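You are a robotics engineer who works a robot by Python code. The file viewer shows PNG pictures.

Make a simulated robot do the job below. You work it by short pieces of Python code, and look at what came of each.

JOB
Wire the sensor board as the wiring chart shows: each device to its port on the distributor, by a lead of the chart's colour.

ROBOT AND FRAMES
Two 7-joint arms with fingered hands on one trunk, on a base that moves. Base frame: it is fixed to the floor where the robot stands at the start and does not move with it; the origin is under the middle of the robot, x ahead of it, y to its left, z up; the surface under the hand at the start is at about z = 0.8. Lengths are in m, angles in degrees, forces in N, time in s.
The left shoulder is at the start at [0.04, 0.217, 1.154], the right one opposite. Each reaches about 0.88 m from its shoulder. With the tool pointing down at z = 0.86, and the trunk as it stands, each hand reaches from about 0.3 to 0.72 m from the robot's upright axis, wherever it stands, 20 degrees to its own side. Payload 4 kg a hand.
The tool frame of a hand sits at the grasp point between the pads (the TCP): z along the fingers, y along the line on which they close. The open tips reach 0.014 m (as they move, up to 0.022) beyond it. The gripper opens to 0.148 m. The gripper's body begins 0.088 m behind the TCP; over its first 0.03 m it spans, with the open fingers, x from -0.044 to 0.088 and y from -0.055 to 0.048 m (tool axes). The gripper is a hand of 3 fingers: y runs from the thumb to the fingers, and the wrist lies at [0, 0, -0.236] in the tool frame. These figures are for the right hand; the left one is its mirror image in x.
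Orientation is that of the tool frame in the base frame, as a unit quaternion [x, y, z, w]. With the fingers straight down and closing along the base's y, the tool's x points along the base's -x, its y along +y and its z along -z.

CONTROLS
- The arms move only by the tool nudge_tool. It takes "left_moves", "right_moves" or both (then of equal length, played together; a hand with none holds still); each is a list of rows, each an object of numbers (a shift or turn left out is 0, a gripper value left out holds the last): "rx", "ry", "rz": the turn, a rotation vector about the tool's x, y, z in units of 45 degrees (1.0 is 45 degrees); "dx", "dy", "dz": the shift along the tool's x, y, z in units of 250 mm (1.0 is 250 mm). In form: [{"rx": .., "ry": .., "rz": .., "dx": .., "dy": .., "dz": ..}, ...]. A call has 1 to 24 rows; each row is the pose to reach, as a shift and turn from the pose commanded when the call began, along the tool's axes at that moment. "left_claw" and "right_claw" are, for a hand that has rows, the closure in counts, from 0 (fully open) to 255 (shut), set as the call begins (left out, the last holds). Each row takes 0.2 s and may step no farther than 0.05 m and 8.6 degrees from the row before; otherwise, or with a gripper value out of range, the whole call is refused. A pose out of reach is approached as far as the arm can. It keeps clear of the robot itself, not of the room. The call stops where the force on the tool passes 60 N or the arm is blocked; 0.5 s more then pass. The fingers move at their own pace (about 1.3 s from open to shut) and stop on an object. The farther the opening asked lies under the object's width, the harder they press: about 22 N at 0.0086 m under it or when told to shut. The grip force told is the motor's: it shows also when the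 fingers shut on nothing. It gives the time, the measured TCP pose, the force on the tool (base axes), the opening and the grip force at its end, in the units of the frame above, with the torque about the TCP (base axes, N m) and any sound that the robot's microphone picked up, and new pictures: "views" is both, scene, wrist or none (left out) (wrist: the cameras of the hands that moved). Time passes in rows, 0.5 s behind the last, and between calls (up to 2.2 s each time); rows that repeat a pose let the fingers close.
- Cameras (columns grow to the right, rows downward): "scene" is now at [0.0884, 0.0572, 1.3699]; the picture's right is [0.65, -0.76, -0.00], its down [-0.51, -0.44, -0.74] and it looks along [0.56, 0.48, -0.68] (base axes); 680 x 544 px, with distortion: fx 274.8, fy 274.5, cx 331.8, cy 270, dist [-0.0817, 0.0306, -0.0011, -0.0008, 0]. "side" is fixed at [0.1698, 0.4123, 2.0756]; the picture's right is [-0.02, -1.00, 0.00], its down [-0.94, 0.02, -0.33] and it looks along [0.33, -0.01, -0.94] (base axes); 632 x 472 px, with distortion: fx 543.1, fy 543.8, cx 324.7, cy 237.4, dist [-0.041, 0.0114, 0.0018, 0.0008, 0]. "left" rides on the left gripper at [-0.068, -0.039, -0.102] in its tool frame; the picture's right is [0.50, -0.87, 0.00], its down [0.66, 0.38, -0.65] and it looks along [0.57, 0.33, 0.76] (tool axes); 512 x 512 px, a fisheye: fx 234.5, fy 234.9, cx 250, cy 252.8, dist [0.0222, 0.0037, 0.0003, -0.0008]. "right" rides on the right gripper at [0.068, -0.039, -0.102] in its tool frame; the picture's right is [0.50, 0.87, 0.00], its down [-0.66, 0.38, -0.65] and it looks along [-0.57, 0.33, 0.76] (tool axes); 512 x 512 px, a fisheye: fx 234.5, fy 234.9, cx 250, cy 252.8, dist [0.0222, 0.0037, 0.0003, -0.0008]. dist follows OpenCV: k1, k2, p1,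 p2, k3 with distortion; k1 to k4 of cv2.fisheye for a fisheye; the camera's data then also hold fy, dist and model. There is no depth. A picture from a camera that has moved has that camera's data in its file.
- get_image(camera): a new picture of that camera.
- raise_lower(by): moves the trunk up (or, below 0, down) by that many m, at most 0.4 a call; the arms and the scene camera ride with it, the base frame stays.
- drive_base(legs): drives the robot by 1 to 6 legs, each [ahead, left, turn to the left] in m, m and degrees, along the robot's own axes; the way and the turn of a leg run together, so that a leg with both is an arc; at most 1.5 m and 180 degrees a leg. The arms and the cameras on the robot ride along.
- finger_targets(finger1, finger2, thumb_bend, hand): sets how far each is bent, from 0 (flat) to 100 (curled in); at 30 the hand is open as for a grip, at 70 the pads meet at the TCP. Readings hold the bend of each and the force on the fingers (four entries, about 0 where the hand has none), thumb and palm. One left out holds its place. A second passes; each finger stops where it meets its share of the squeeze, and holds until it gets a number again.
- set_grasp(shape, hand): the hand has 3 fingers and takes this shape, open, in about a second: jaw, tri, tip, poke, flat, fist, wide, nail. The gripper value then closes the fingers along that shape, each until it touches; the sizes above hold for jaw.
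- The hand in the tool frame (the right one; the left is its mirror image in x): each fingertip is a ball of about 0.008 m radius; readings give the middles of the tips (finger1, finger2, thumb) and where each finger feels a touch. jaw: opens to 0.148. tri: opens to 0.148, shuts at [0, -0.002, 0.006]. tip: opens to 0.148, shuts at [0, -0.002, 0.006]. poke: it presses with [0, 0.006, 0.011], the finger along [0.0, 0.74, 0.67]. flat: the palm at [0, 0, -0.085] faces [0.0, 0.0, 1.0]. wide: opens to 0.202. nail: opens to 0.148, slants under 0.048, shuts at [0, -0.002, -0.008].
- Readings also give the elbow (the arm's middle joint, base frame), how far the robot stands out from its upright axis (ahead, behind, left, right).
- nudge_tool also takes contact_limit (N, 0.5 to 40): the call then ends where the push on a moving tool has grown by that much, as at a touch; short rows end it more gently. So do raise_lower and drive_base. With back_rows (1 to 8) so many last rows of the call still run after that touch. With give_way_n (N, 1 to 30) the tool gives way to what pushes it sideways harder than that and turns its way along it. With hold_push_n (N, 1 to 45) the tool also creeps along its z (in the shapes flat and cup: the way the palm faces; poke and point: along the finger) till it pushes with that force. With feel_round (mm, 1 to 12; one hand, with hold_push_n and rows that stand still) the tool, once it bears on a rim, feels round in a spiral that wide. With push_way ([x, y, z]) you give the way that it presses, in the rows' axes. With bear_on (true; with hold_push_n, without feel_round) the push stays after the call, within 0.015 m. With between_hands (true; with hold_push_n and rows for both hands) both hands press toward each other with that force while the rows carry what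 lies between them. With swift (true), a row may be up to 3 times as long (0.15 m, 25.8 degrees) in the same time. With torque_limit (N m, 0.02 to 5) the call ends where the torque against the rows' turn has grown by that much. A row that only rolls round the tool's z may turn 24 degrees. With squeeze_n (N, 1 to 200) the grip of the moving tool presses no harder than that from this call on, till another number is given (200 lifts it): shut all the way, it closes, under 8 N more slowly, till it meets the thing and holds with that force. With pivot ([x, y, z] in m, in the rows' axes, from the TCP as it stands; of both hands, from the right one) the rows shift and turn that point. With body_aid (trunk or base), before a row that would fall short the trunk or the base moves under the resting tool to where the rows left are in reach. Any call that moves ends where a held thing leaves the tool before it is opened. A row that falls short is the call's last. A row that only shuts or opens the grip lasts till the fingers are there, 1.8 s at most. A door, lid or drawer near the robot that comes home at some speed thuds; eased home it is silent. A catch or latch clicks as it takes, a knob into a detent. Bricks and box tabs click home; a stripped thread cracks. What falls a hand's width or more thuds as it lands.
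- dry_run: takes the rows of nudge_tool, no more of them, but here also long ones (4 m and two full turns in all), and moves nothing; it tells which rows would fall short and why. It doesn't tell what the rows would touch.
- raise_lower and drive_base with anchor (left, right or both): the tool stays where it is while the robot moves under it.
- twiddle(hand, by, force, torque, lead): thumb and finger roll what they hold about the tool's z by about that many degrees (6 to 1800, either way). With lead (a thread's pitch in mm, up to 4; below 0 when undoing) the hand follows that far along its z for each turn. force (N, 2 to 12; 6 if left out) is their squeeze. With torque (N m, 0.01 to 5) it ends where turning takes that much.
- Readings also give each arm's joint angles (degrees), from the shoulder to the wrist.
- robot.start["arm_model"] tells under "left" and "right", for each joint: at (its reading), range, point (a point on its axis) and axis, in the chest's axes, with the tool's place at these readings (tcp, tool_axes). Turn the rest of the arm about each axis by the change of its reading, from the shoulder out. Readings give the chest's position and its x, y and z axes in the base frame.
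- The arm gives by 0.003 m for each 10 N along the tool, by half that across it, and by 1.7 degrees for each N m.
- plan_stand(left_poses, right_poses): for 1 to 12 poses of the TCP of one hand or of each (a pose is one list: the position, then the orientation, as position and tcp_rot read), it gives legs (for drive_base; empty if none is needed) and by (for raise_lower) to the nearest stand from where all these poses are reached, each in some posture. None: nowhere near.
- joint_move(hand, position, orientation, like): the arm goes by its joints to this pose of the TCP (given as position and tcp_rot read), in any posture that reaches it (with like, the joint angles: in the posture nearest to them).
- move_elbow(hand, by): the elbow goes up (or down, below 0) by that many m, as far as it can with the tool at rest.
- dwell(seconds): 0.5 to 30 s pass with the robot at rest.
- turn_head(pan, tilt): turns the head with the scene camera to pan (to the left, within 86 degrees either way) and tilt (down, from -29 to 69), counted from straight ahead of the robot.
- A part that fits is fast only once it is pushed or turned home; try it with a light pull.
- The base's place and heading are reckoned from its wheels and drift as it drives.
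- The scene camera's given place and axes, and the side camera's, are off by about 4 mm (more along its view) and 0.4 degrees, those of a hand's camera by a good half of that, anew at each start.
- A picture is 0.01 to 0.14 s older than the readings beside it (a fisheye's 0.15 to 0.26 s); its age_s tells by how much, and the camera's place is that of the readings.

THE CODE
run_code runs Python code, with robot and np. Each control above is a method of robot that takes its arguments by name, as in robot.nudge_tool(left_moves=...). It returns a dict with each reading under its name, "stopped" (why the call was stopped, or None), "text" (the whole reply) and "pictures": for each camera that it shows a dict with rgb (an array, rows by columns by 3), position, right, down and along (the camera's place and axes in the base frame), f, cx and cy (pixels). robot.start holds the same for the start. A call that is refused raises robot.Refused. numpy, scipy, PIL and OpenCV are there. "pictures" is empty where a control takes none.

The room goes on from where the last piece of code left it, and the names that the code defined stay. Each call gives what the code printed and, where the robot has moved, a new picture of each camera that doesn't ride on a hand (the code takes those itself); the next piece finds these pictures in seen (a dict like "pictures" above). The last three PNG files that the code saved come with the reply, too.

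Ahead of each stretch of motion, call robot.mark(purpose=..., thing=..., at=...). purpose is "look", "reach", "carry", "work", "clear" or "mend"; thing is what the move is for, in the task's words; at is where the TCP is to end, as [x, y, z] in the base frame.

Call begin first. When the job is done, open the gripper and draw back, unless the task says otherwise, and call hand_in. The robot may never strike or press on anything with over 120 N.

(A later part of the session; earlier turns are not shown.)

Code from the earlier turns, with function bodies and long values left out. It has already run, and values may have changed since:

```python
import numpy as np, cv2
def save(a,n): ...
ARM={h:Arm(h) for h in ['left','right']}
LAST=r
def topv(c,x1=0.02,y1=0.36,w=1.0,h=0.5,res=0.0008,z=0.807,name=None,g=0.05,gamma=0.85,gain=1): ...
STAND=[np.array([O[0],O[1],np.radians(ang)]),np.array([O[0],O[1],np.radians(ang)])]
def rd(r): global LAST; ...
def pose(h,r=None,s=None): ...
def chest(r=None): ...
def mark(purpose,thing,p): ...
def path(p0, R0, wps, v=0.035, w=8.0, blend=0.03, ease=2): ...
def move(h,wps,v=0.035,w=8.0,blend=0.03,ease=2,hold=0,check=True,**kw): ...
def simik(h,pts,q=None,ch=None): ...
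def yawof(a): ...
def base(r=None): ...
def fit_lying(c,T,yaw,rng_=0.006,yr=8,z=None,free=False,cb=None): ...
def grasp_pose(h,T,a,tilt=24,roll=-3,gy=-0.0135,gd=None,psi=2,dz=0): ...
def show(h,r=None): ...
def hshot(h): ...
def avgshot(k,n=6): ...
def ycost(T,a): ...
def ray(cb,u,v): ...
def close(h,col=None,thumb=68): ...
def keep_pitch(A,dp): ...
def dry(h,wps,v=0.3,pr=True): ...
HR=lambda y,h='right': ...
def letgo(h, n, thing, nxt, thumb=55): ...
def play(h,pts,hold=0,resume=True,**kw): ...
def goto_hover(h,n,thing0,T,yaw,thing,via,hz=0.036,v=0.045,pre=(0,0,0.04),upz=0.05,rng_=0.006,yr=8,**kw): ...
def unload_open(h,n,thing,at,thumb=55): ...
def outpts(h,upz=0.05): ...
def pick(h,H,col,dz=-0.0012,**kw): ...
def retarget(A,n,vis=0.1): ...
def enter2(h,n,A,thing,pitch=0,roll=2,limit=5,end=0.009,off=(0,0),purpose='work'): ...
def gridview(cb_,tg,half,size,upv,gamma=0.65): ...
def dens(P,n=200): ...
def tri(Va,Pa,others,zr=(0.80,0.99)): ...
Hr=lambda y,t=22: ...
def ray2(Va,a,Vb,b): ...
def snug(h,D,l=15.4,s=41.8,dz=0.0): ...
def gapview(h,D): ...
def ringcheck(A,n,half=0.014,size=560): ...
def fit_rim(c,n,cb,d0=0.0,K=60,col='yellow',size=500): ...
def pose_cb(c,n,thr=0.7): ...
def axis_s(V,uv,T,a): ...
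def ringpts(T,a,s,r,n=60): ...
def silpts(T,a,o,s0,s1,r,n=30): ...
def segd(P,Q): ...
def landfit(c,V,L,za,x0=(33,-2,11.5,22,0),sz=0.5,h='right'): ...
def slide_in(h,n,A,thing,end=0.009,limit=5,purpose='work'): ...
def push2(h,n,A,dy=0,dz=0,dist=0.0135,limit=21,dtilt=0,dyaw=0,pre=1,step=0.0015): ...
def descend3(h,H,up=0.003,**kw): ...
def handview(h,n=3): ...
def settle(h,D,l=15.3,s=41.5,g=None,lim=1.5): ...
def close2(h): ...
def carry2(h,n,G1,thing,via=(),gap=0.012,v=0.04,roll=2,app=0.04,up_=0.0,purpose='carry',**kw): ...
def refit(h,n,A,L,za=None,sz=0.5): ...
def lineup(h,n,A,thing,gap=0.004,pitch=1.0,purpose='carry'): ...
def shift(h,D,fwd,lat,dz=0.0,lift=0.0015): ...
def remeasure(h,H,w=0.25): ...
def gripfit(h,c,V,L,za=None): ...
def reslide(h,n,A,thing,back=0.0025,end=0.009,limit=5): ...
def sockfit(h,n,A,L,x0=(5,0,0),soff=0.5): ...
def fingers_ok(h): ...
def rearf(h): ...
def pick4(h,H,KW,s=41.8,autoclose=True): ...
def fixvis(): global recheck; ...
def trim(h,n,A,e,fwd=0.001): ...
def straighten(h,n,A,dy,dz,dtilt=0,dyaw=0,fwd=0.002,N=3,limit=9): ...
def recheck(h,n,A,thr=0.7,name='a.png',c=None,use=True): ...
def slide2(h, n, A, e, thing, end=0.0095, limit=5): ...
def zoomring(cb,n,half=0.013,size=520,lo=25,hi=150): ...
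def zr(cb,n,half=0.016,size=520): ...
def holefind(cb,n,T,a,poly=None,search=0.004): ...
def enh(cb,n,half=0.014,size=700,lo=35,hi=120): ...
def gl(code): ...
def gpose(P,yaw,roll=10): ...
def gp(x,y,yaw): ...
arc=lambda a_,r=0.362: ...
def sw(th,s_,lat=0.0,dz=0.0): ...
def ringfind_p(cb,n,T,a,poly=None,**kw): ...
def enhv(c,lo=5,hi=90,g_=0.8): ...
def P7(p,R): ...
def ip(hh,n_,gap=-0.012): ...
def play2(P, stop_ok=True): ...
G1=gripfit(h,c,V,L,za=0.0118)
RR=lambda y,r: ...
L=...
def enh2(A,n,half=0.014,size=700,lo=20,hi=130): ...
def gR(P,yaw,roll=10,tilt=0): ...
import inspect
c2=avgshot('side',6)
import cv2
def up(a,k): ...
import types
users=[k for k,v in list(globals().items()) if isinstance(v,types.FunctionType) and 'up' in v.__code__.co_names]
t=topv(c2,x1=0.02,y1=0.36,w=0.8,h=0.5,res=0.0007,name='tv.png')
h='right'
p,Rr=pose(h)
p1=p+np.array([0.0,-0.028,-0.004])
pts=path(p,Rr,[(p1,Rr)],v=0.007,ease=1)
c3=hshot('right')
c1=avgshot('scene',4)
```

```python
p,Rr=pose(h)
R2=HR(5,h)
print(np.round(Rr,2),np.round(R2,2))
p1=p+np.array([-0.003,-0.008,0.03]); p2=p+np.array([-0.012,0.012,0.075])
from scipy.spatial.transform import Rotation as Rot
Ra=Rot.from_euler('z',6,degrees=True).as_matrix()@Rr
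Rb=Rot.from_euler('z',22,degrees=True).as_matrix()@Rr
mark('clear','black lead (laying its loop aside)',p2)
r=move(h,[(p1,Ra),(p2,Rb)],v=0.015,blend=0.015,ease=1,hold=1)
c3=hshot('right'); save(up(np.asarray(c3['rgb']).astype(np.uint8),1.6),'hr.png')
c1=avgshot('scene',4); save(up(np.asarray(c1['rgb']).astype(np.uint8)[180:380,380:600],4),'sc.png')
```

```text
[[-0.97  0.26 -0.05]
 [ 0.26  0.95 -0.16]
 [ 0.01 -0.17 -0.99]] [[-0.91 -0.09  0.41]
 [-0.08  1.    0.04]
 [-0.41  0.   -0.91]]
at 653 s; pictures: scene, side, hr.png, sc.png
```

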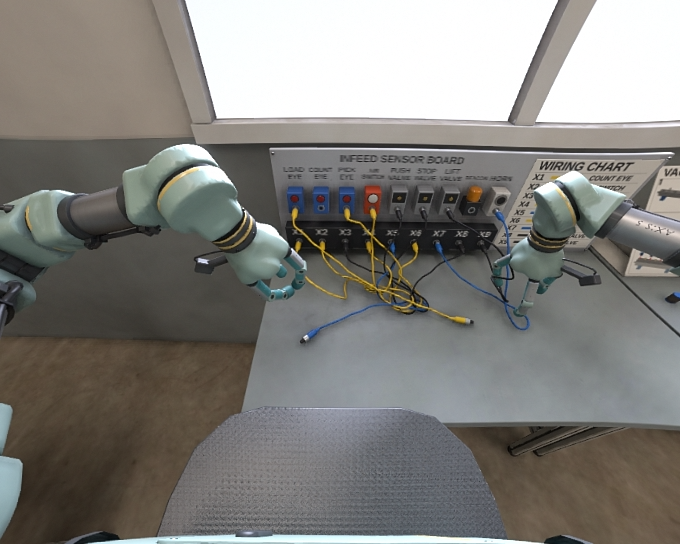

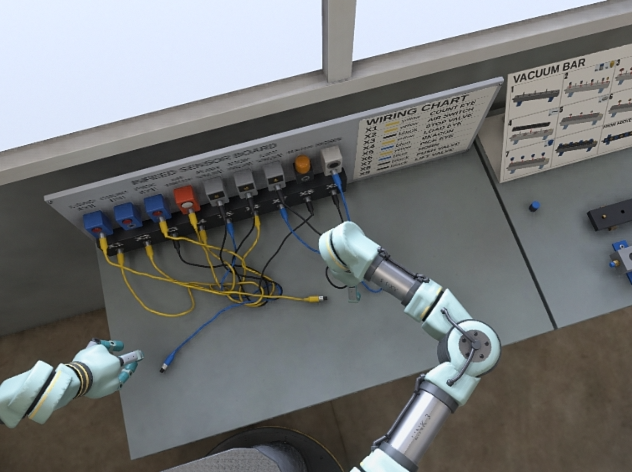

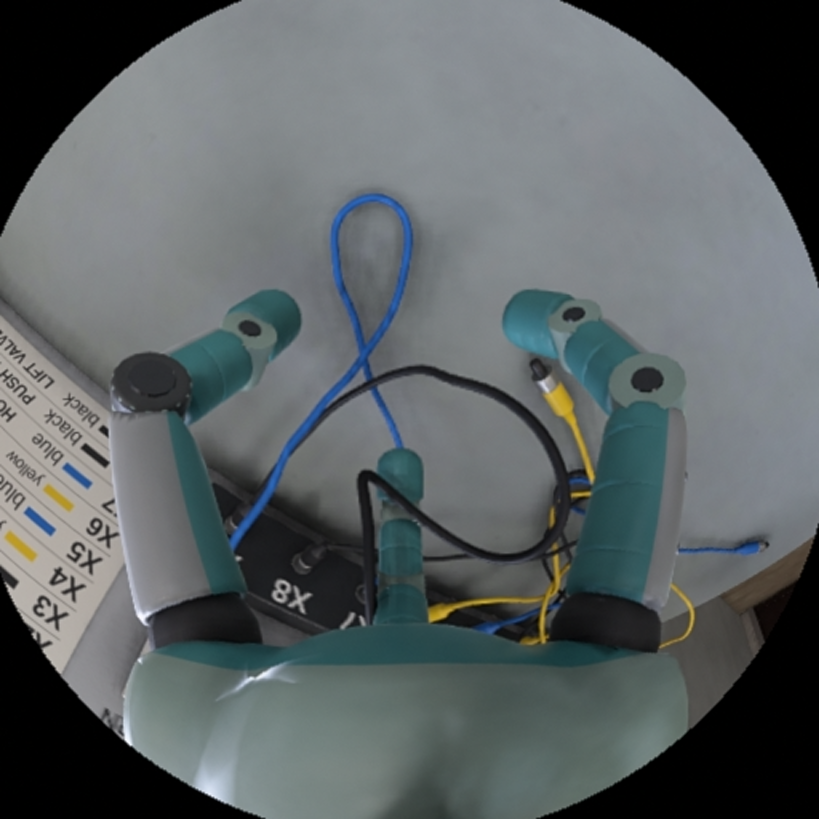

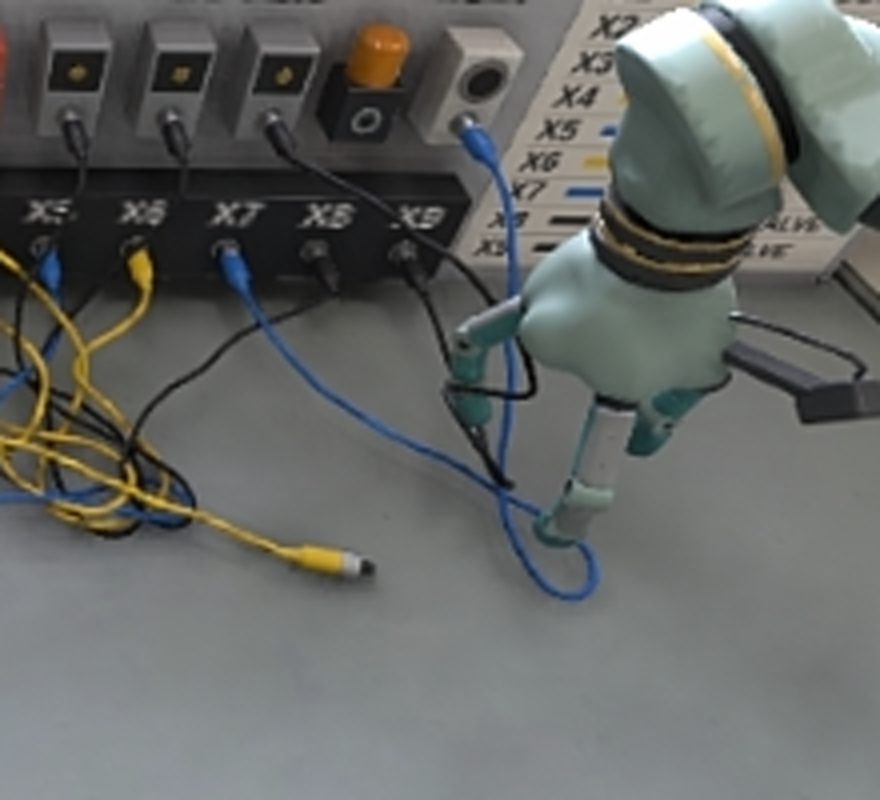

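```python
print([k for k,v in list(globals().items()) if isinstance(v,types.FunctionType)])
print(STAND)
```

```text
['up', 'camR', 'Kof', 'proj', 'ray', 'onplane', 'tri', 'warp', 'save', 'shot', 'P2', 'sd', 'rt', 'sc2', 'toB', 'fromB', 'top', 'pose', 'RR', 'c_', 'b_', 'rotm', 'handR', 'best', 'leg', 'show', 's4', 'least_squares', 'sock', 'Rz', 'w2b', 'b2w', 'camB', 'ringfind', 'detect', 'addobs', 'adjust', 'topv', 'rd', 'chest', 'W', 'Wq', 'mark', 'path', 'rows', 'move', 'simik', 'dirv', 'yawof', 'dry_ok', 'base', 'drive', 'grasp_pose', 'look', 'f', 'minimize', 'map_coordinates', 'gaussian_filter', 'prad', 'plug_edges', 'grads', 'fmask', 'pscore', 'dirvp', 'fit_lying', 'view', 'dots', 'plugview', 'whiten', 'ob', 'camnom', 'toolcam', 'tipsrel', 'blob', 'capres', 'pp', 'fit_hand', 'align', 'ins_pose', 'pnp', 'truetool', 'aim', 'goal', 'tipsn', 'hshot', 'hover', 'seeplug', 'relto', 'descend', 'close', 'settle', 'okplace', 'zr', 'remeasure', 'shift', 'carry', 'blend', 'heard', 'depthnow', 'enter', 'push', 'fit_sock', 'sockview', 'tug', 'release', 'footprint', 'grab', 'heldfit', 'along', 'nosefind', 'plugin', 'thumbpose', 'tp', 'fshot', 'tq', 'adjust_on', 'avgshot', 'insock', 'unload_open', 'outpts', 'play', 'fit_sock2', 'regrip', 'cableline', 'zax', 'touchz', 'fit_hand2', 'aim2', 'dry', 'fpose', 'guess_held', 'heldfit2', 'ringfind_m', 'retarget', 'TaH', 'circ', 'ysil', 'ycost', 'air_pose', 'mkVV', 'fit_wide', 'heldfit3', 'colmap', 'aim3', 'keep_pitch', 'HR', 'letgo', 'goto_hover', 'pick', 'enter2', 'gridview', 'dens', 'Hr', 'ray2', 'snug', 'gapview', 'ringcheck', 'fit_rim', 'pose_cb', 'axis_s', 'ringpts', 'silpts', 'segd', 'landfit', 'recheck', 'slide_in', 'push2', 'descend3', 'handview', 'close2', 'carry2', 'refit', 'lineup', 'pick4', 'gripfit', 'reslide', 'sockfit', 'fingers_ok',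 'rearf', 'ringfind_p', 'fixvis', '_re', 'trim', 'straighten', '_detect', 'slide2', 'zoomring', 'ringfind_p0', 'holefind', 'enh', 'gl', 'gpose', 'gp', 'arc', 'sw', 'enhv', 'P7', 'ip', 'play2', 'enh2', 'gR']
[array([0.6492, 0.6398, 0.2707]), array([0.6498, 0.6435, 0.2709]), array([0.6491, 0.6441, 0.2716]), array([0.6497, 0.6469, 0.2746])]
at 653 s; pictures: none, as the robot has not moved
```

```python
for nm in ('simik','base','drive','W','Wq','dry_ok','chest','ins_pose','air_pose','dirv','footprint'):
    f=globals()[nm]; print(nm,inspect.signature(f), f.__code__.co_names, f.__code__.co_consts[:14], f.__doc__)
print(base())
cs=avgshot('scene',10)
T,a,s=fit_lying(cs,np.array([-0.236,-0.182,0.807]),-100,0.008,10); print(T,a,s)
Tb,ab,sb=fit_lying(cs,np.array([-0.298,0.237,0.807]),130,0.01,10); print(Tb,ab,sb)
```

```text
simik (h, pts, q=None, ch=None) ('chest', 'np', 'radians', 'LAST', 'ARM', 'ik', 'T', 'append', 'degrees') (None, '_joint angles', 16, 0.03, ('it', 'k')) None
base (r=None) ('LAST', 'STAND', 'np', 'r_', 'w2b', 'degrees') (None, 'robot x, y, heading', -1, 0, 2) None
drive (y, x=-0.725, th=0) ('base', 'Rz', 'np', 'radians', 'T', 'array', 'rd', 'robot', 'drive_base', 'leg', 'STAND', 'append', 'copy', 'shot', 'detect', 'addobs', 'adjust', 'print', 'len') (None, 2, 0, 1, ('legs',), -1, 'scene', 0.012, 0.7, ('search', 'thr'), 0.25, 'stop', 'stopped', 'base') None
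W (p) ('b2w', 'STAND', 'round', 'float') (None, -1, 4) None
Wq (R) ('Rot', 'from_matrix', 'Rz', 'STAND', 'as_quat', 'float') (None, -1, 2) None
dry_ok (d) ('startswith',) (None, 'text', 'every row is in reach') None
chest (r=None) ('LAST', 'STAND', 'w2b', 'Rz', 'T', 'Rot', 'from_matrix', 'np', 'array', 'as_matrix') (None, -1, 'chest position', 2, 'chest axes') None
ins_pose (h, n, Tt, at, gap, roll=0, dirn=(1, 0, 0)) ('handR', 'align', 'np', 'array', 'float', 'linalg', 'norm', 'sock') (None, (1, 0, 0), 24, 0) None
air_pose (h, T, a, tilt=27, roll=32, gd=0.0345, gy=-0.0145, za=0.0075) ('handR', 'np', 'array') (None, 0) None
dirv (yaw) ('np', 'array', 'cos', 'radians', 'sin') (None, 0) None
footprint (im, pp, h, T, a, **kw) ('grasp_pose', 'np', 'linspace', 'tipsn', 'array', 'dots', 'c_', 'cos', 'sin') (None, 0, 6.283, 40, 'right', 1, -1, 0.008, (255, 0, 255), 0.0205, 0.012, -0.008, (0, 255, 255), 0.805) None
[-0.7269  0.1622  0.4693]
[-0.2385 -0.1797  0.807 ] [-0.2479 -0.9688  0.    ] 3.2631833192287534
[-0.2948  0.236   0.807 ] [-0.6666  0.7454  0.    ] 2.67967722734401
at 653 s; pictures: none, as the robot has not moved
```

```python
KW=dict(psi=4,gd=0.0345,gy=-0.014)
ch0=chest(); print(ch0)
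gL=grasp_pose('left',T,a,**KW); gRb=grasp_pose('right',Tb,ab,**KW)
print(gL,gRb)
pl,Rl=pose('left'); pr_,Rr=pose('right')
ptsL=path(pl,Rl,[(gL[0]+[0,0.02,0.06],gL[1]),gL],v=0.04)
o=simik('left',ptsL); print(o[-1])
print(ARM['left'].__class__, [x for x in dir(ARM['left']) if not x.startswith('_')])
```

```text
(array([-0.7203,  0.16  ,  1.1477]), array([[ 1.    , -0.0074,  0.0043],
       [ 0.0074,  1.    , -0.0008],
       [-0.0043,  0.0008,  1.    ]]))
(array([-0.2433, -0.1413,  0.8174]), array([[-0.1641, -0.9837, -0.0731],
       [-0.8987,  0.1797, -0.4001],
       [ 0.4067,  0.    , -0.9135]])) (array([-0.2814,  0.1998,  0.8174]), array([[ 0.56  , -0.7901, -0.2493],
       [-0.7218, -0.613 ,  0.3214],
       [-0.4067,  0.    , -0.9135]]))
(array([  77.4085,  -21.8541,  -94.357 ,   35.0705, -102.195 ,   74.3012,   26.5335]), np.float64(0.07044381417005117), array([[-0.6853,  0.3049,  1.1489],
       [-0.6858,  0.375 ,  1.149 ],
       [-0.5863,  0.3351,  1.1267],
       [-0.3652,  0.2139,  1.0746],
       [-0.2932,  0.1565,  1.0563],
       [-0.1932, -0.0007,  1.0252],
       [-0.1952, -0.022 ,  0.9746]]))
<class 'Arm'> ['R', 'ax', 'fk', 'ik', 'lim', 'p', 'pt', 'q0']
at 653 s; pictures: none, as the robot has not moved
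```

```python
for dy in (0,0.03,0.05,0.07,0.09):
    s_=np.array([0,dy,0])
    print('base shift right',dy)
    dry('left',[(np.array([-0.27,0.05,0.93])+s_,HR(-85,'left')),(gL[0]+s_+[0,0.0,0.04],gL[1]),(gL[0]+s_,gL[1])])
    dry('right',[(np.array([-0.3,-0.1,0.97])+s_,HR(70,'right')),(gRb[0]+s_+[0,0.0,0.04],gRb[1]),(gRb[0]+s_,gRb[1])])
```

```text
base shift right 0
5 left hand would fall short: row 4, 5 (row 4: joint 2 at its end (1 is at the shoulder); short by 0.012 m and 1.0 degrees; no clear posture reaches the last pose from here; it does with the base 0.1 m ahead and 0.0 to the left; it does with the tool turned by [1.0, -14.0, 6.0] degrees about the base axes; with body_aid the robot looks for a place from which the rows are in reach)
6 every row is in reach
base shift right 0.03
5 every row is in reach
6 every row is in reach
base shift right 0.05
5 every row is in reach
6 every row is in reach
base shift right 0.07
4 every row is in reach
6 every row is in reach
base shift right 0.09
4 every row is in reach
6 every row is in reach
at 653 s; pictures: scene, side
```

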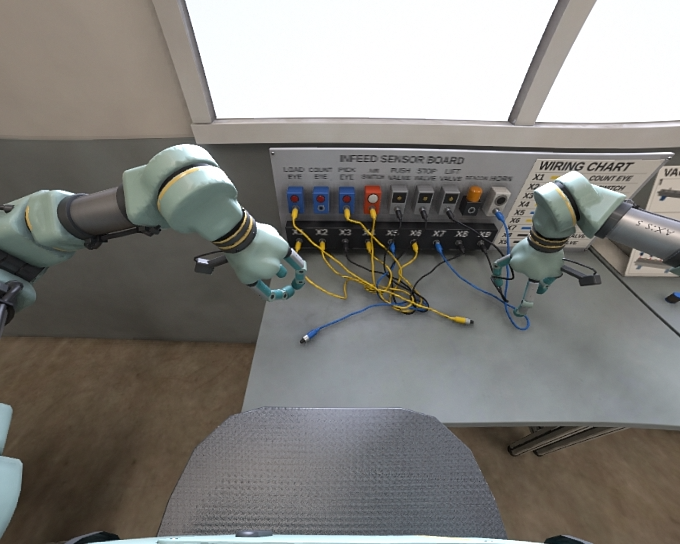

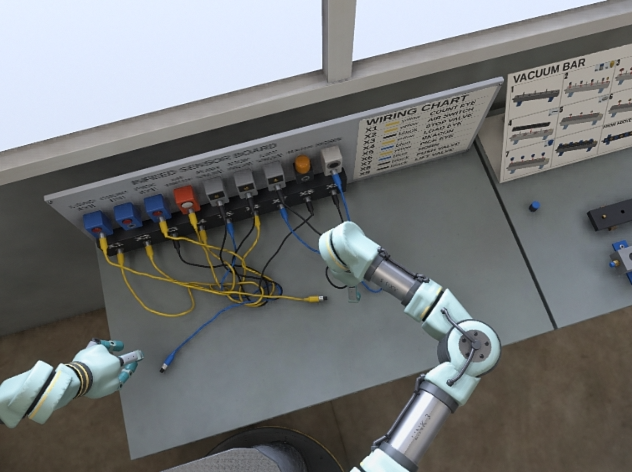

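```python
thing='yellow lead, free plug (for COUNT EYE)'
T_before,Tb_before=T.copy(),Tb.copy()
mark('reach',thing,pose('left')[0]+np.array([0,-0.05,0]))
r=rd(robot.drive_base(legs=[[0.0,-0.05,0.0]]))
print(r['stopped'],base()); show('right'); show('left')
cs=avgshot('scene',10)
T,a,s=fit_lying(cs,T_before,-104,0.008,10); print(T,a,s,np.round((T-T_before)*1000,1))
Tb,ab,sb=fit_lying(cs,Tb_before,132,0.008,10); print(Tb,ab,sb,np.round((Tb-Tb_before)*1000,1))
c3=hshot('right'); save(up(np.asarray(c3['rgb']).astype(np.uint8),1.6),'hr.png')
save(up(np.asarray(cs['rgb']).astype(np.uint8)[170:380,330:600],4),'sc.png')
```

```text
None [-0.7229  0.107   0.6693]
t 655.0 stop: - p [-0.2274 -0.3071  0.9041] F [0.6 0.2 0.5] q [89, 61, -90, 98, -138, 115, 82] | grip 0.1 [49.0, 49.0, 49.0] [0.0, 0.0, 0.0, 0.0, 0.0, 0.0] []
t 655.0 stop: - p [-0.2894  0.1854  1.0005] F [-0.4 -0.7  0.5] q [89, 39, -74, 127, -125, 99, 93] | grip 0.1 [69.0, 70.0, 55.0] [0.1, 0.0, 0.0, 0.0, 0.1, 0.0] []
[-0.2378 -0.1792  0.807 ] [-0.2244 -0.9745  0.    ] 3.190683521047296 [0.7 0.4 0. ]
[-0.295   0.2365  0.807 ] [-0.6589  0.7522  0.    ] 2.677275884082751 [-0.2  0.5  0. ]
at 655 s; pictures: scene, side, hr.png, sc.png
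```

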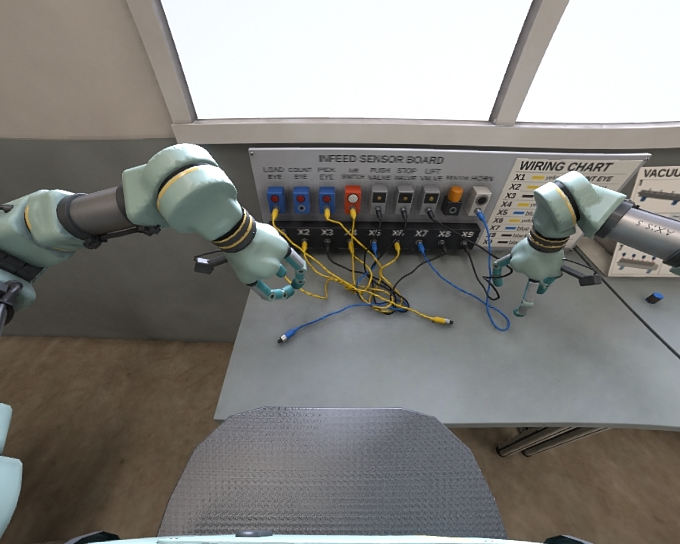

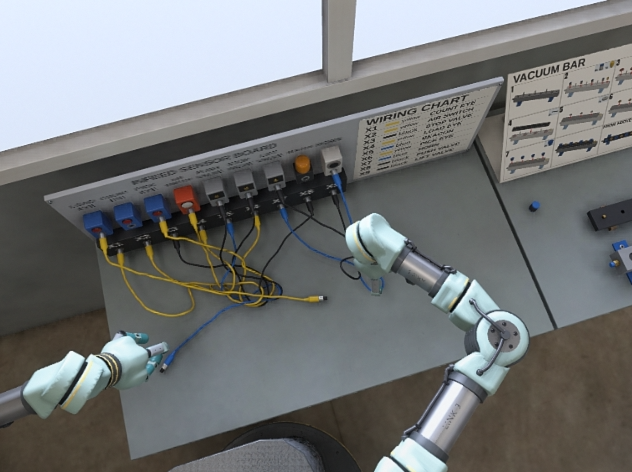

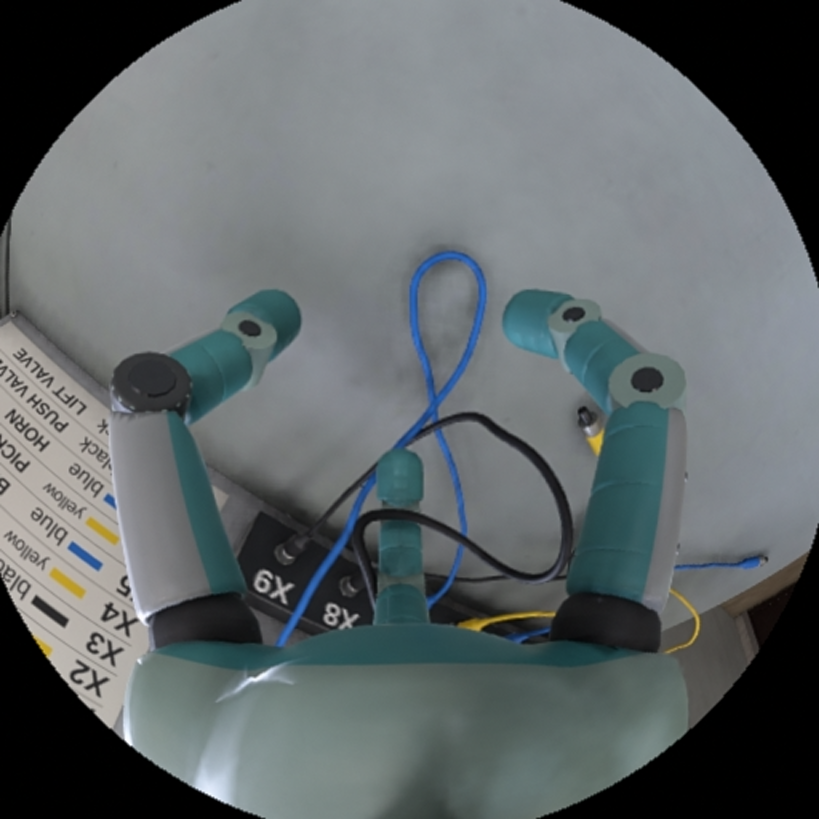

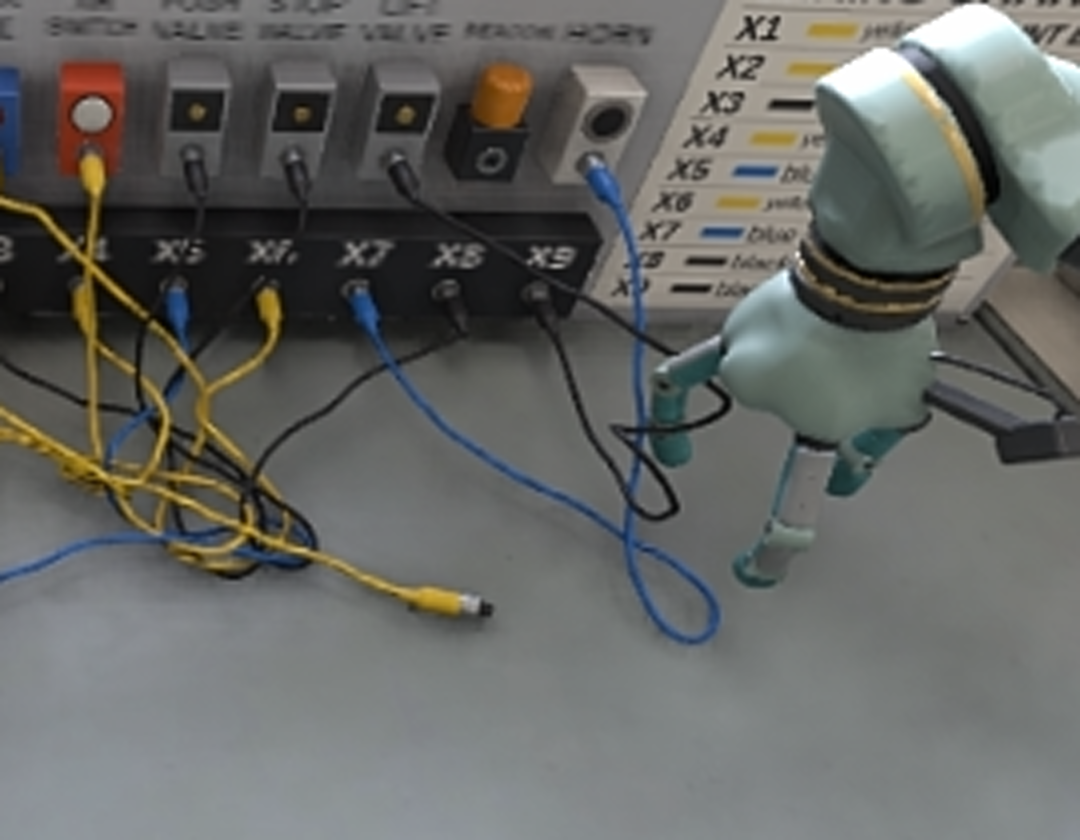

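```python
h='left'
yaw=yawof(a) if np.ndim(yawof(a))==0 else -103
print(yaw)
H=goto_hover(h,None,None,T,-103,thing,via=[(np.array([-0.275,0.02,0.945]),-82)],pre=(0,0.02,0.03),upz=0.04,rng_=0.008,**KW)
print(fingers_ok(h))
```

```text
-102.96783044822327
t 658.6 stop: - p [-0.2426 -0.1384  0.8554] F [ 0.1 -0.1 -0.1] q [78, -13, -86, 60, -115, 81, 39] | grip 0.2 [69.0, 70.0, 55.0] [0.0, 0.0, 0.0, 0.1, 0.1, 0.0] []
plug [-0.2423 -0.1794  0.8065] yaw -102.8 pitch 0.0 s 2.96 []
True
at 659 s; pictures: scene, side, a.png
```

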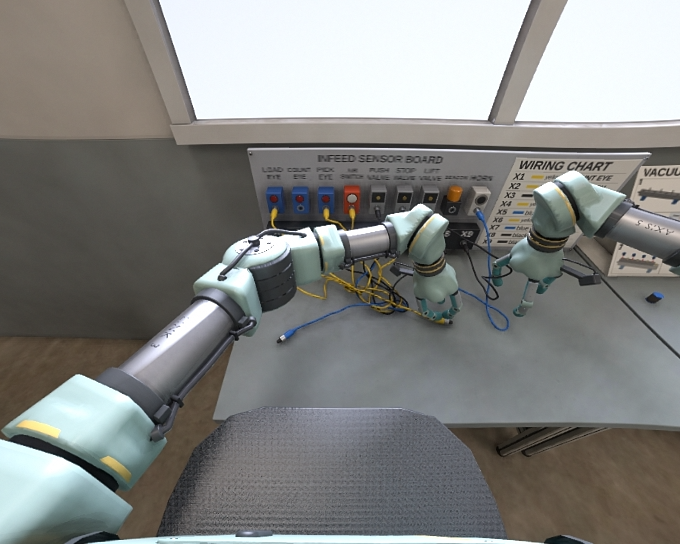

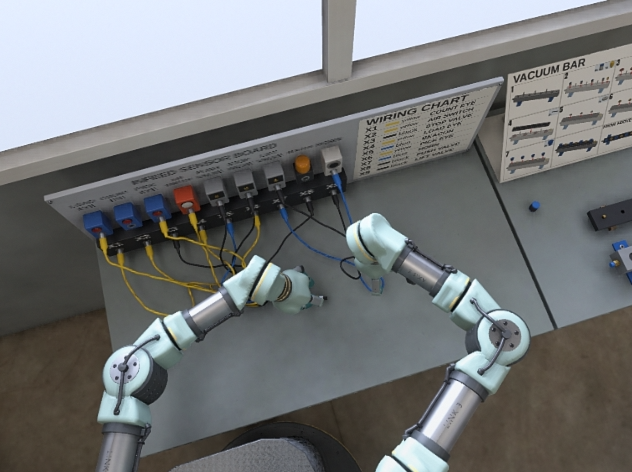

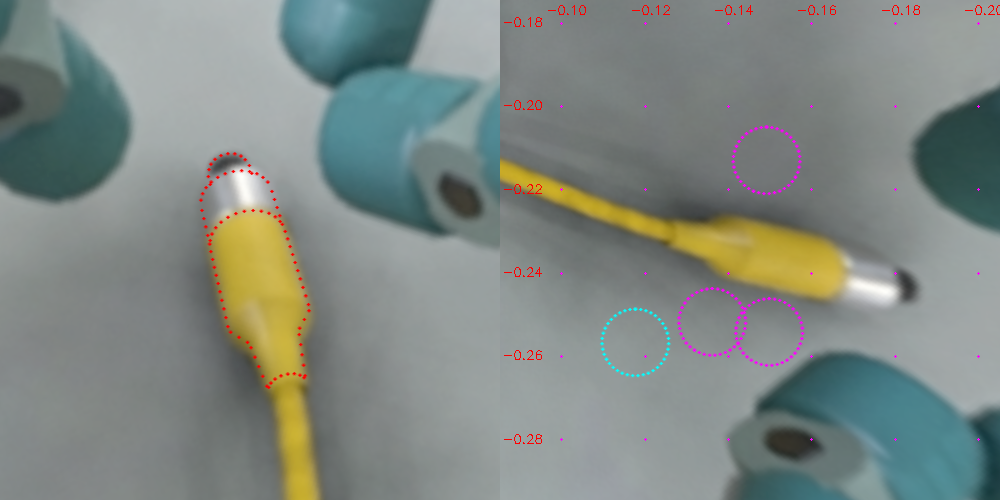

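```python
D,c,V=pick4(h,H,KW,s=40.5,autoclose=False)
print(rearf(h))
```

```text
t 659.9 stop: - p [-0.2481 -0.1401  0.8198] F [ 0.5  0.9 -1.2] q [75, -14, -88, 59, -117, 78, 39] | grip 0.0 [69.0, 70.0, 55.0] [0.0, 0.0, 0.1, 0.0, 0.0, 0.0] []
plug [-0.24   -0.1796  0.8064] yaw -102.3 s 2.74, axial vs before -0.3 tips s,l,u [[40.8, -20.3, 3.7], [27.0, -19.7, 9.8], [36.5, 20.4, 6.8]]
[[-0.0075, 0.0042, 0.0058], [0.0066, 0.0047, 0.0062], [0.0, -0.036, 0.006]] None
shift [ 4.9 -1.   0. ] down to 5.5
t 661.5 stop: stopped in row 6 (left hand): the force on the tool changed by as much as w p [-0.2439 -0.1433  0.8173] F [-0.8  0.   0.8] q [75, -15, -88, 56, -116, 78, 36] | grip 0.9 [70.0, 69.0, 55.0] [1.6, 0.1, 0.1, 0.1, 0.0, 0.0] []
plug [-0.2398 -0.1803  0.8065] yaw -101.8 s 2.67, axial vs before 0.6 tips s,l,u [[40.9, -15.6, 1.3], [27.0, -15.2, 7.4], [35.9, 25.0, 4.2]]
[[-0.007, 0.0042, 0.0062], [0.0077, 0.0049, 0.0058], [0.0, -0.036, 0.006]] [[-0.0059, 0.0005, 0.013], None, None]
NOT CLOSED
1.6
at 661 s; pictures: scene, side, a.png, b.png
```

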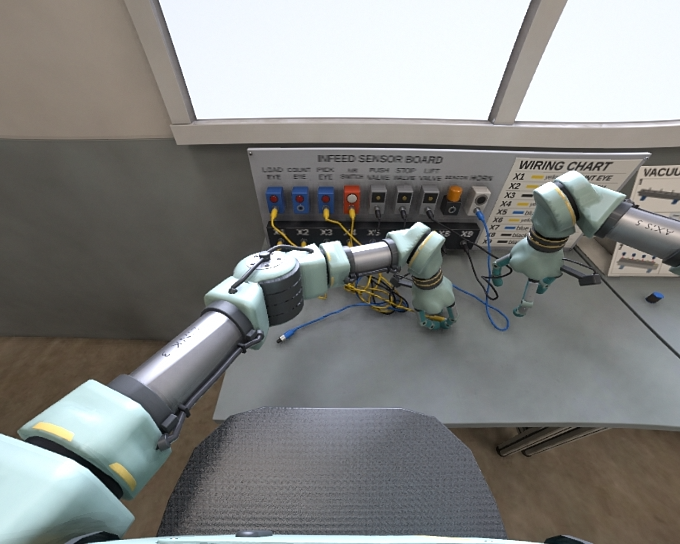

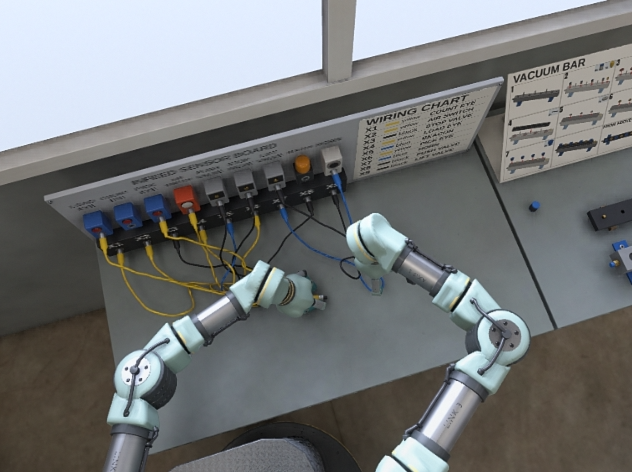

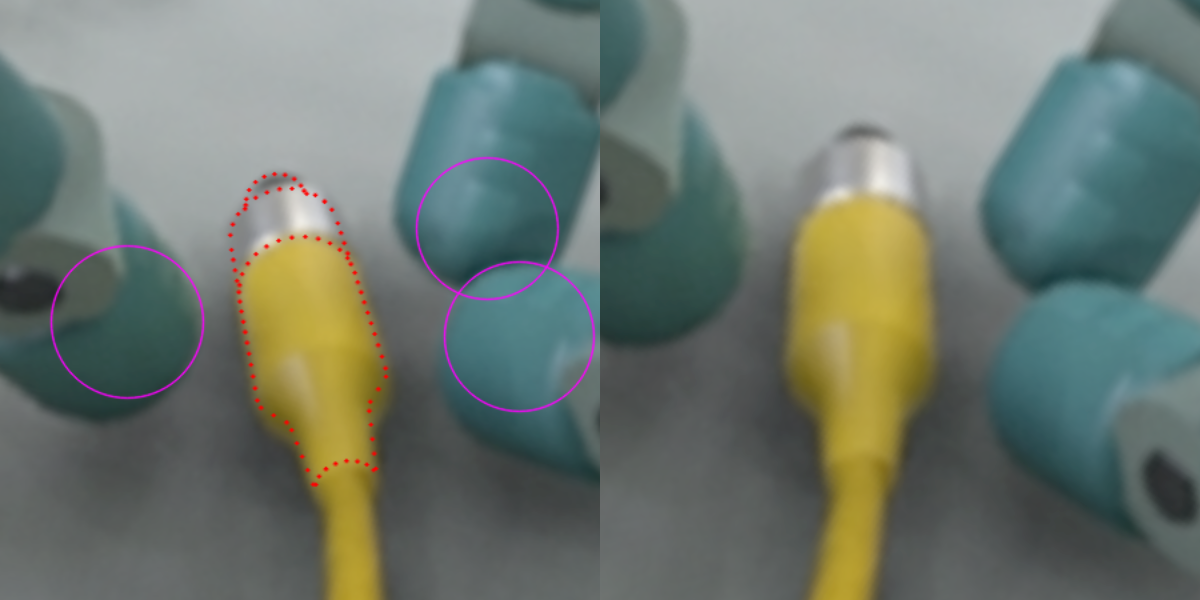

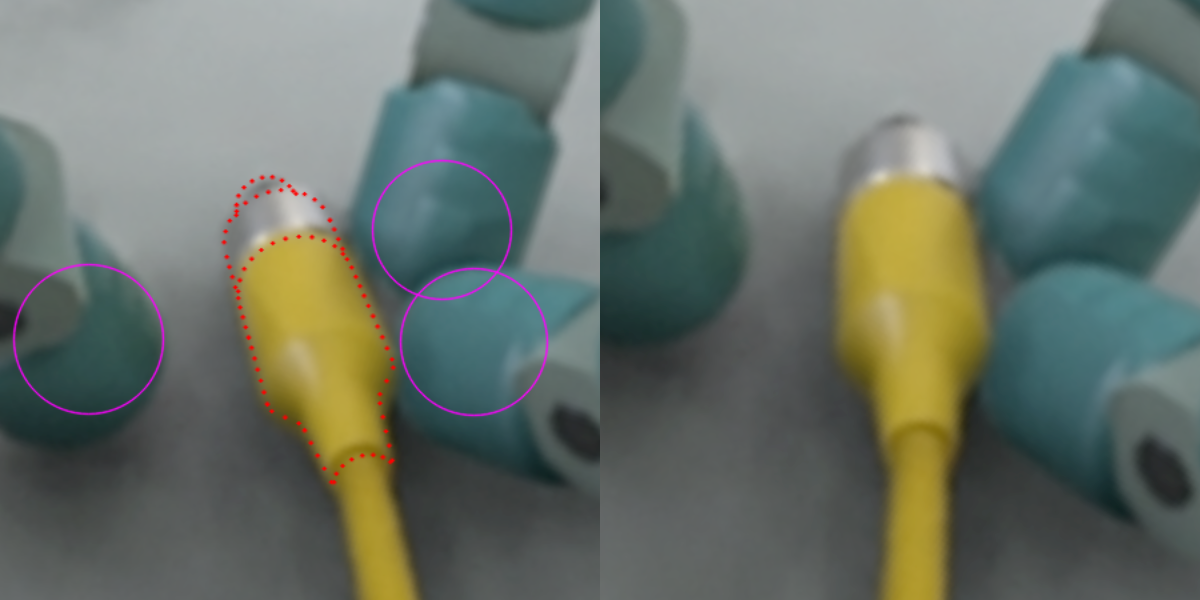

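```python
c,V=close2(h)
```

```text
t 663.4 stop: - p [-0.2437 -0.1428  0.8186] F [-1.1  1.   4.2] q [75, -15, -88, 56, -116, 78, 36] | grip 22.6 [69.0, 68.0, 66.0] [15.0, 11.3, 0.1, 0.1, 20.3, 0.1] []
[[-0.0069, 0.0068, 0.0075], [0.0081, 0.0056, 0.0077], [0.0, -0.0179, 0.0076]] [[-0.0061, 0.0024, 0.0094], [0.0069, 0.0011, 0.0107], [-0.0005, -0.0127, 0.0086]] tz 0.0096
at 663 s; pictures: scene, side, a.png
```

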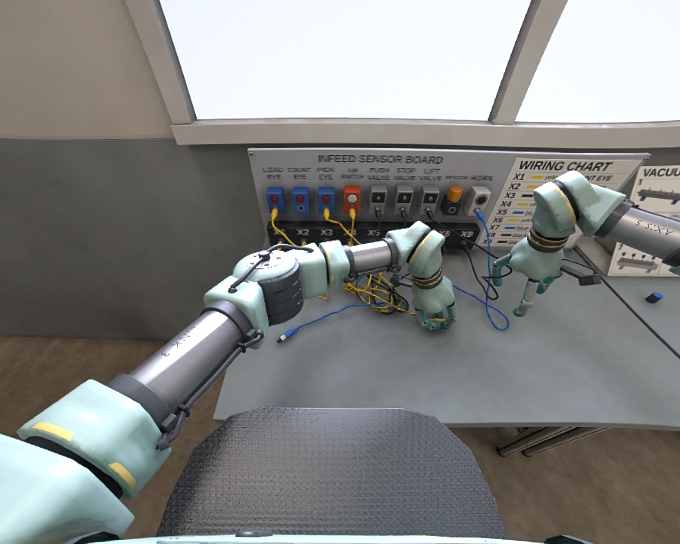

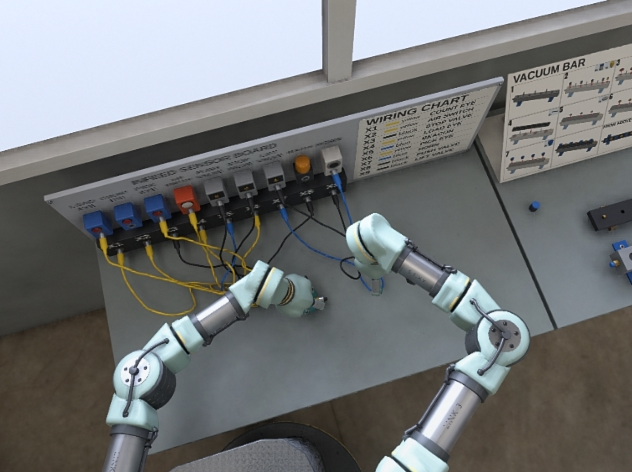

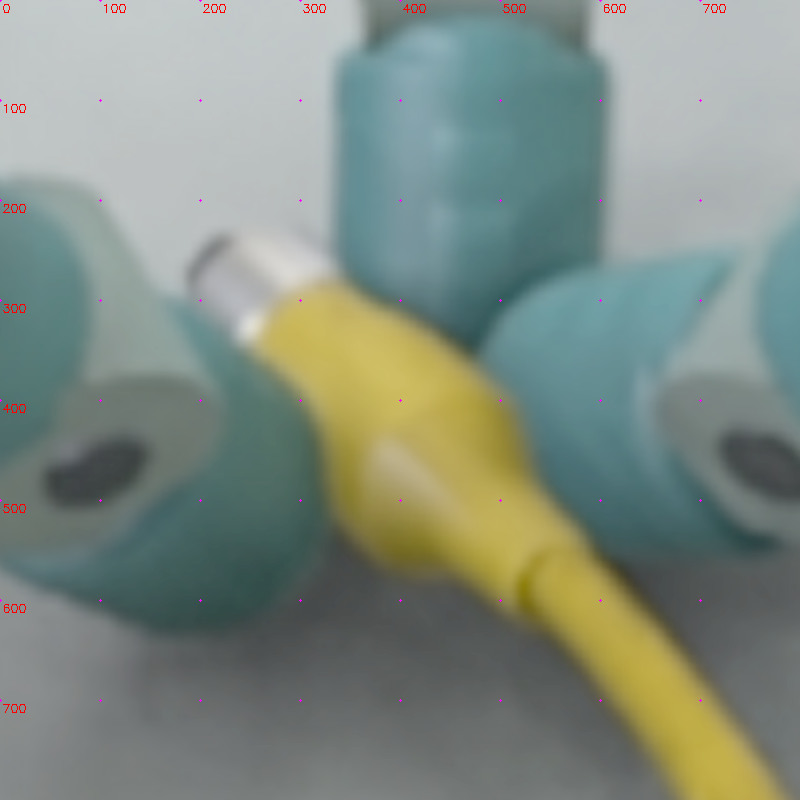

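```python
print(L)
print({k:(np.round(v,4) if isinstance(v,np.ndarray) else v) for k,v in G1.items() if k not in ('c','V','rgb')} if isinstance(G1,dict) else G1)
```

```text
{'boot': [(548, 625), (552, 598), (572, 575), (598, 565), (622, 578)], 'bound': [(380, 268), (355, 268), (325, 282), (303, 303)], 'nut': [(345, 203), (315, 197), (275, 210), (245, 235)], 'nose': [(262, 203), (238, 212), (222, 235)], 'sh': [(470, 570), (435, 570), (403, 555), (385, 525)]}
{'Tt': array([ 0.0313, -0.0003,  0.0249]), 'at': array([0.9208, 0.0488, 0.387 ]), 'tz': np.float64(0.010533333333333334)}
at 663 s; pictures: none, as the robot has not moved
```

```python
L=dict(boot=[(520,605),(521,580),(540,556),(565,547),(587,555)],bound=[(338,283),(312,282),(283,297),(266,320),(258,342)],nut=[(298,239),(266,231),(232,241),(204,268),(196,293)],nose=[(228,236),(205,246),(188,275)],sh=[(442,571),(410,573),(378,558),(350,530)])
G1=gripfit(h,c,V,L,za=0.0118)
print(G1)
```

```text
s0,y,za,tilt,yaw [33.2 -4.5 11.7 26.4 -1.4] cost 16.0 sd [0.4 0.2 0.5 0.4 0.4] Tt [29.7 -5.3 26.4] reach 38.5
pitch -2.6
{'Tt': array([ 0.0297, -0.0053,  0.0264]), 'at': array([ 0.8954, -0.025 ,  0.4447]), 'tz': np.float64(0.009566666666666666), 'c': {'position': array([0.4805, 0.5524, 0.8839]), 'right': array([ 0.9138, -0.354 ,  0.1994]), 'down': array([-0.3343, -0.3761,  0.8642]), 'along': array([-0.2309, -0.8563, -0.462 ]), 'f': 234.5, 'cx': 250.0, 'cy': 252.8, 'fy': 234.9, 'dist': array([ 0.0222,  0.0037,  0.0003, -0.0008]), 'model': 'fisheye', 'age_s': 0.208, 'rgb': array([[[0, 0, 0],
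        [0, 0, 0],
        [0, 0, 0],
        ...,
        [0, 0, 0],
        [0, 0, 0],
        [0, 0, 0]],

       [[0, 0, 0],
        [0, 0, 0],
        [0, 0, 0],
        ...,
        [0, 0, 0],
        [0, 0, 0],
        [0, 0, 0]],

       [[0, 0, 0],
        [0, 0, 0],
        [0, 1, 0],
        ...,
        [0, 0, 0],
        [0, 0, 0],
        [0, 0, 0]],

       ...,

       [[0, 0, 0],
        [0, 0, 0],
        [0, 0, 0],
        ...,
        [0, 0, 0],
        [0, 0, 0],
        [0, 0, 0]],

       [[0, 1, 0],
        [0, 0, 0],
        [0, 0, 0],
        ...,
        [0, 0, 0],
        [0, 0, 0],
        [0, 0, 0]],

       [[0, 0, 0],
        [0, 0, 0],
        [0, 0, 0],
        ...,
        [0, 0, 0],
        [0, 0, 0],
        [0, 0, 0]]], shape=(512, 512, 3), dtype=uint8), 'name': 'left', 'stand': 3, 'r': {'stopped': None, 'text': 'clock: 663.4\nleft_position: [0.4539, 0.4433, 0.8186]\nleft_tcp_rot: [0.731, -0.651, 0.153, 0.139]\nleft_force: [-0.5, 0.5, 4.8]\nleft_mean force: [-1.37, 0.67, 4.17]\nleft_torque: [0.04, 0.0, 0.02]\nleft_width: 0.0108\nleft_grasp_force: 22.6\nleft_shape: fingers\nleft_bend: [69.0, 68.0, 66.0]\nleft_finger forces: [15.0, 11.3, 0.1, 0.1, 20.3, 0.1]\nleft_fingertips: [[-0.0069, 0.0068, 0.0075], [0.0081, 0.0056, 0.0077], [0.0, -0.0179, 0.0076]]\nleft_touch: [[-0.0061, 0.0024, 0.0094], [0.0069, 0.0011, 0.0107], [-0.0005, -0.0127, 0.0086]]\nleft_joint angles: [74.9, -15.0, -87.6, 55.8, -115.5, 78.2, 36.3]\nleft_elbow: [0.2529, 0.7487, 1.0591]\nright_position: [0.5125, 0.2928, 0.9046]\nright_tcp_rot: [-0.197, 0.977, -0.084, 0.015]\nright_force: [-0.1, 1.5, 0.0]\nright_mean force: [-0.17, 0.59, 0.04]\nright_torque: [0.01, -0.01, 0.01]\nright_width: 0.0781\nright_grasp_force: 0.1\nright_shape: jaw\nright_bend: [49.0, 49.0, 49.0]\nright_finger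 forces: [0.0, 0.0, 0.1, 0.1, 0.0, 0.0]\nright_fingertips: [[0.0413, 0.0234, 0.006], [-0.041, 0.0234, 0.0056], [0.0002, -0.0464, 0.0058]]\nright_joint angles: [89.0, 60.4, -90.1, 97.8, -137.6, 115.5, 82.1]\nright_elbow: [0.3047, 0.1253, 1.1452]\ntrunk travel left (down, up): [-0.319, 0.186]\nrobot x, y, heading: [-0.0752, 0.5543, 16.4]\nstands out: [0.561, 0.276, 0.282, 0.589]\nchest position: [-0.072, 0.5532, 1.1473]\nchest axes: [[0.9601, 0.2797, -0.004], [-0.2797, 0.9601, 0.0021], [0.0045, -0.0008, 1.0]]\nhead pan, tilt: [0.1, 45.1]', 'clock': 663.4, 'left_position': [0.4539, 0.4433, 0.8186], 'left_tcp_rot': [0.731, -0.651, 0.153, 0.139], 'left_force': [-0.5, 0.5, 4.8], 'left_mean force': [-1.37, 0.67, 4.17], 'left_torque': [0.04, 0.0, 0.02], 'left_width': 0.0108, 'left_grasp_force': 22.6, 'left_shape': 'fingers', 'left_bend': [69.0, 68.0, 66.0], 'left_finger forces': [15.0, 11.3, 0.1, 0.1, 20.3, 0.1], 'left_fingertips': [[-0.0069, 0.0068, 0.0075], [0.0081, 0.0056, 0.0077], [0.0, -0.0179, 0.0076]], 'left_touch': [[-0.0061, 0.0024, 0.0094], [0.0069, 0.0011, 0.0107], [-0.0005, -0.0127, 0.0086]], 'left_joint angles': [74.9, -15.0, -87.6, 55.8, -115.5, 78.2, 36.3], 'left_elbow': [0.2529, 0.7487, 1.0591], 'right_position': [0.5125, 0.2928, 0.9046], 'right_tcp_rot': [-0.197, 0.977, -0.084, 0.015], 'right_force': [-0.1, 1.5, 0.0], 'right_mean force': [-0.17, 0.59, 0.04], 'right_torque': [0.01, -0.01, 0.01], 'right_width': 0.0781, 'right_grasp_force': 0.1, 'right_shape': 'jaw', 'right_bend': [49.0, 49.0, 49.0], 'right_finger forces': [0.0, 0.0, 0.1, 0.1, 0.0, 0.0], 'right_fingertips': [[0.0413, 0.0234, 0.006], [-0.041, 0.0234, 0.0056], [0.0002, -0.0464, 0.0058]], 'right_joint angles': [89.0, 60.4, -90.1, 97.8, -137.6, 115.5, 82.1], 'right_elbow': [0.3047, 0.1253, 1.1452], 'trunk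 travel left (down, up)': [-0.319, 0.186], 'robot x, y, heading': [-0.0752, 0.5543, 16.4], 'stands out': [0.561, 0.276, 0.282, 0.589], 'chest position': [-0.072, 0.5532, 1.1473], 'chest axes': [[0.9601, 0.2797, -0.004], [-0.2797, 0.9601, 0.0021], [0.0045, -0.0008, 1.0]], 'head pan, tilt': [0.1, 45.1], 'pictures': {}}}}
at 663 s; pictures: b.png
```

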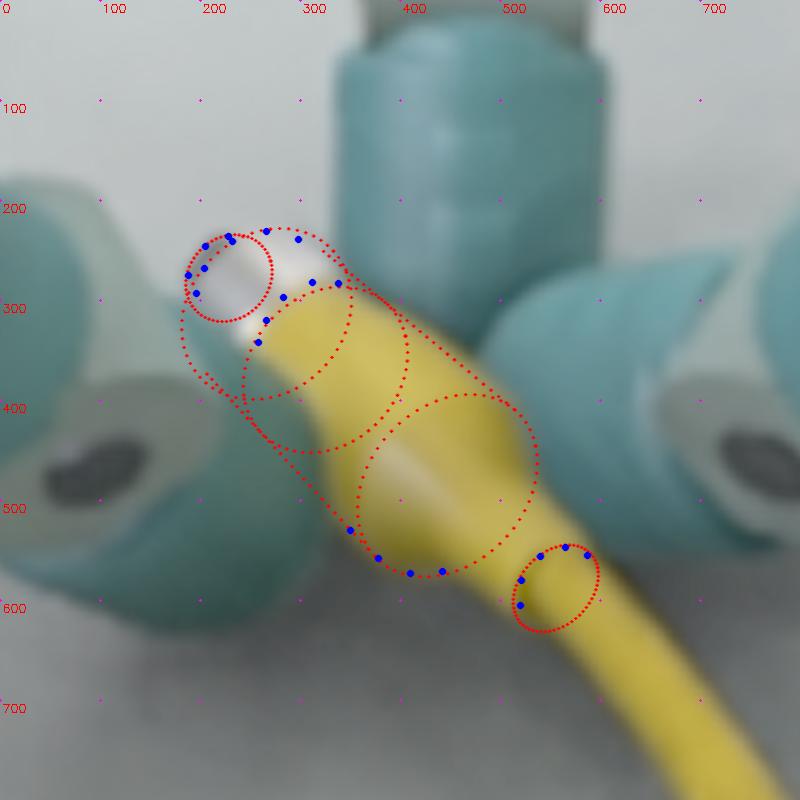

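```python
n='D2'
p,Rr=pose(h)
wps=[(p+np.array([0,0.004,0.035]),Rr),(np.array([-0.255,-0.06,0.94]),HR(-82,h)),(np.array([-0.225,0.07,1.0]),HR(-42,h))]
dry(h,wps)
mark('carry',thing,wps[-1][0])
r=move(h,wps,v=0.03,blend=0.04,ease=2,hold=1); show(h)
c3=hshot(h); save(up(np.asarray(c3['rgb']).astype(np.uint8),1.6),'hr.png')
c1=avgshot('scene',4); save(up(np.asarray(c1['rgb']).astype(np.uint8)[150:380,220:500],4),'sc.png')
t=topv(avgshot('side',4),x1=0.02,y1=0.36,w=0.7,h=0.42,res=0.0007,name='tv.png')
```

```text
4 every row is in reach
t 666.4 stop: - p [-0.2255  0.0706  0.9979] F [-0.8 -0.3  0.3] q [92, 18, -80, 108, -134, 99, 108] | grip 21.2 [69.0, 68.0, 66.0] [10.9, 11.2, 0.0, 0.0, 20.5, 0.0] []
at 666 s; pictures: scene, side, hr.png, sc.png, tv.png
```

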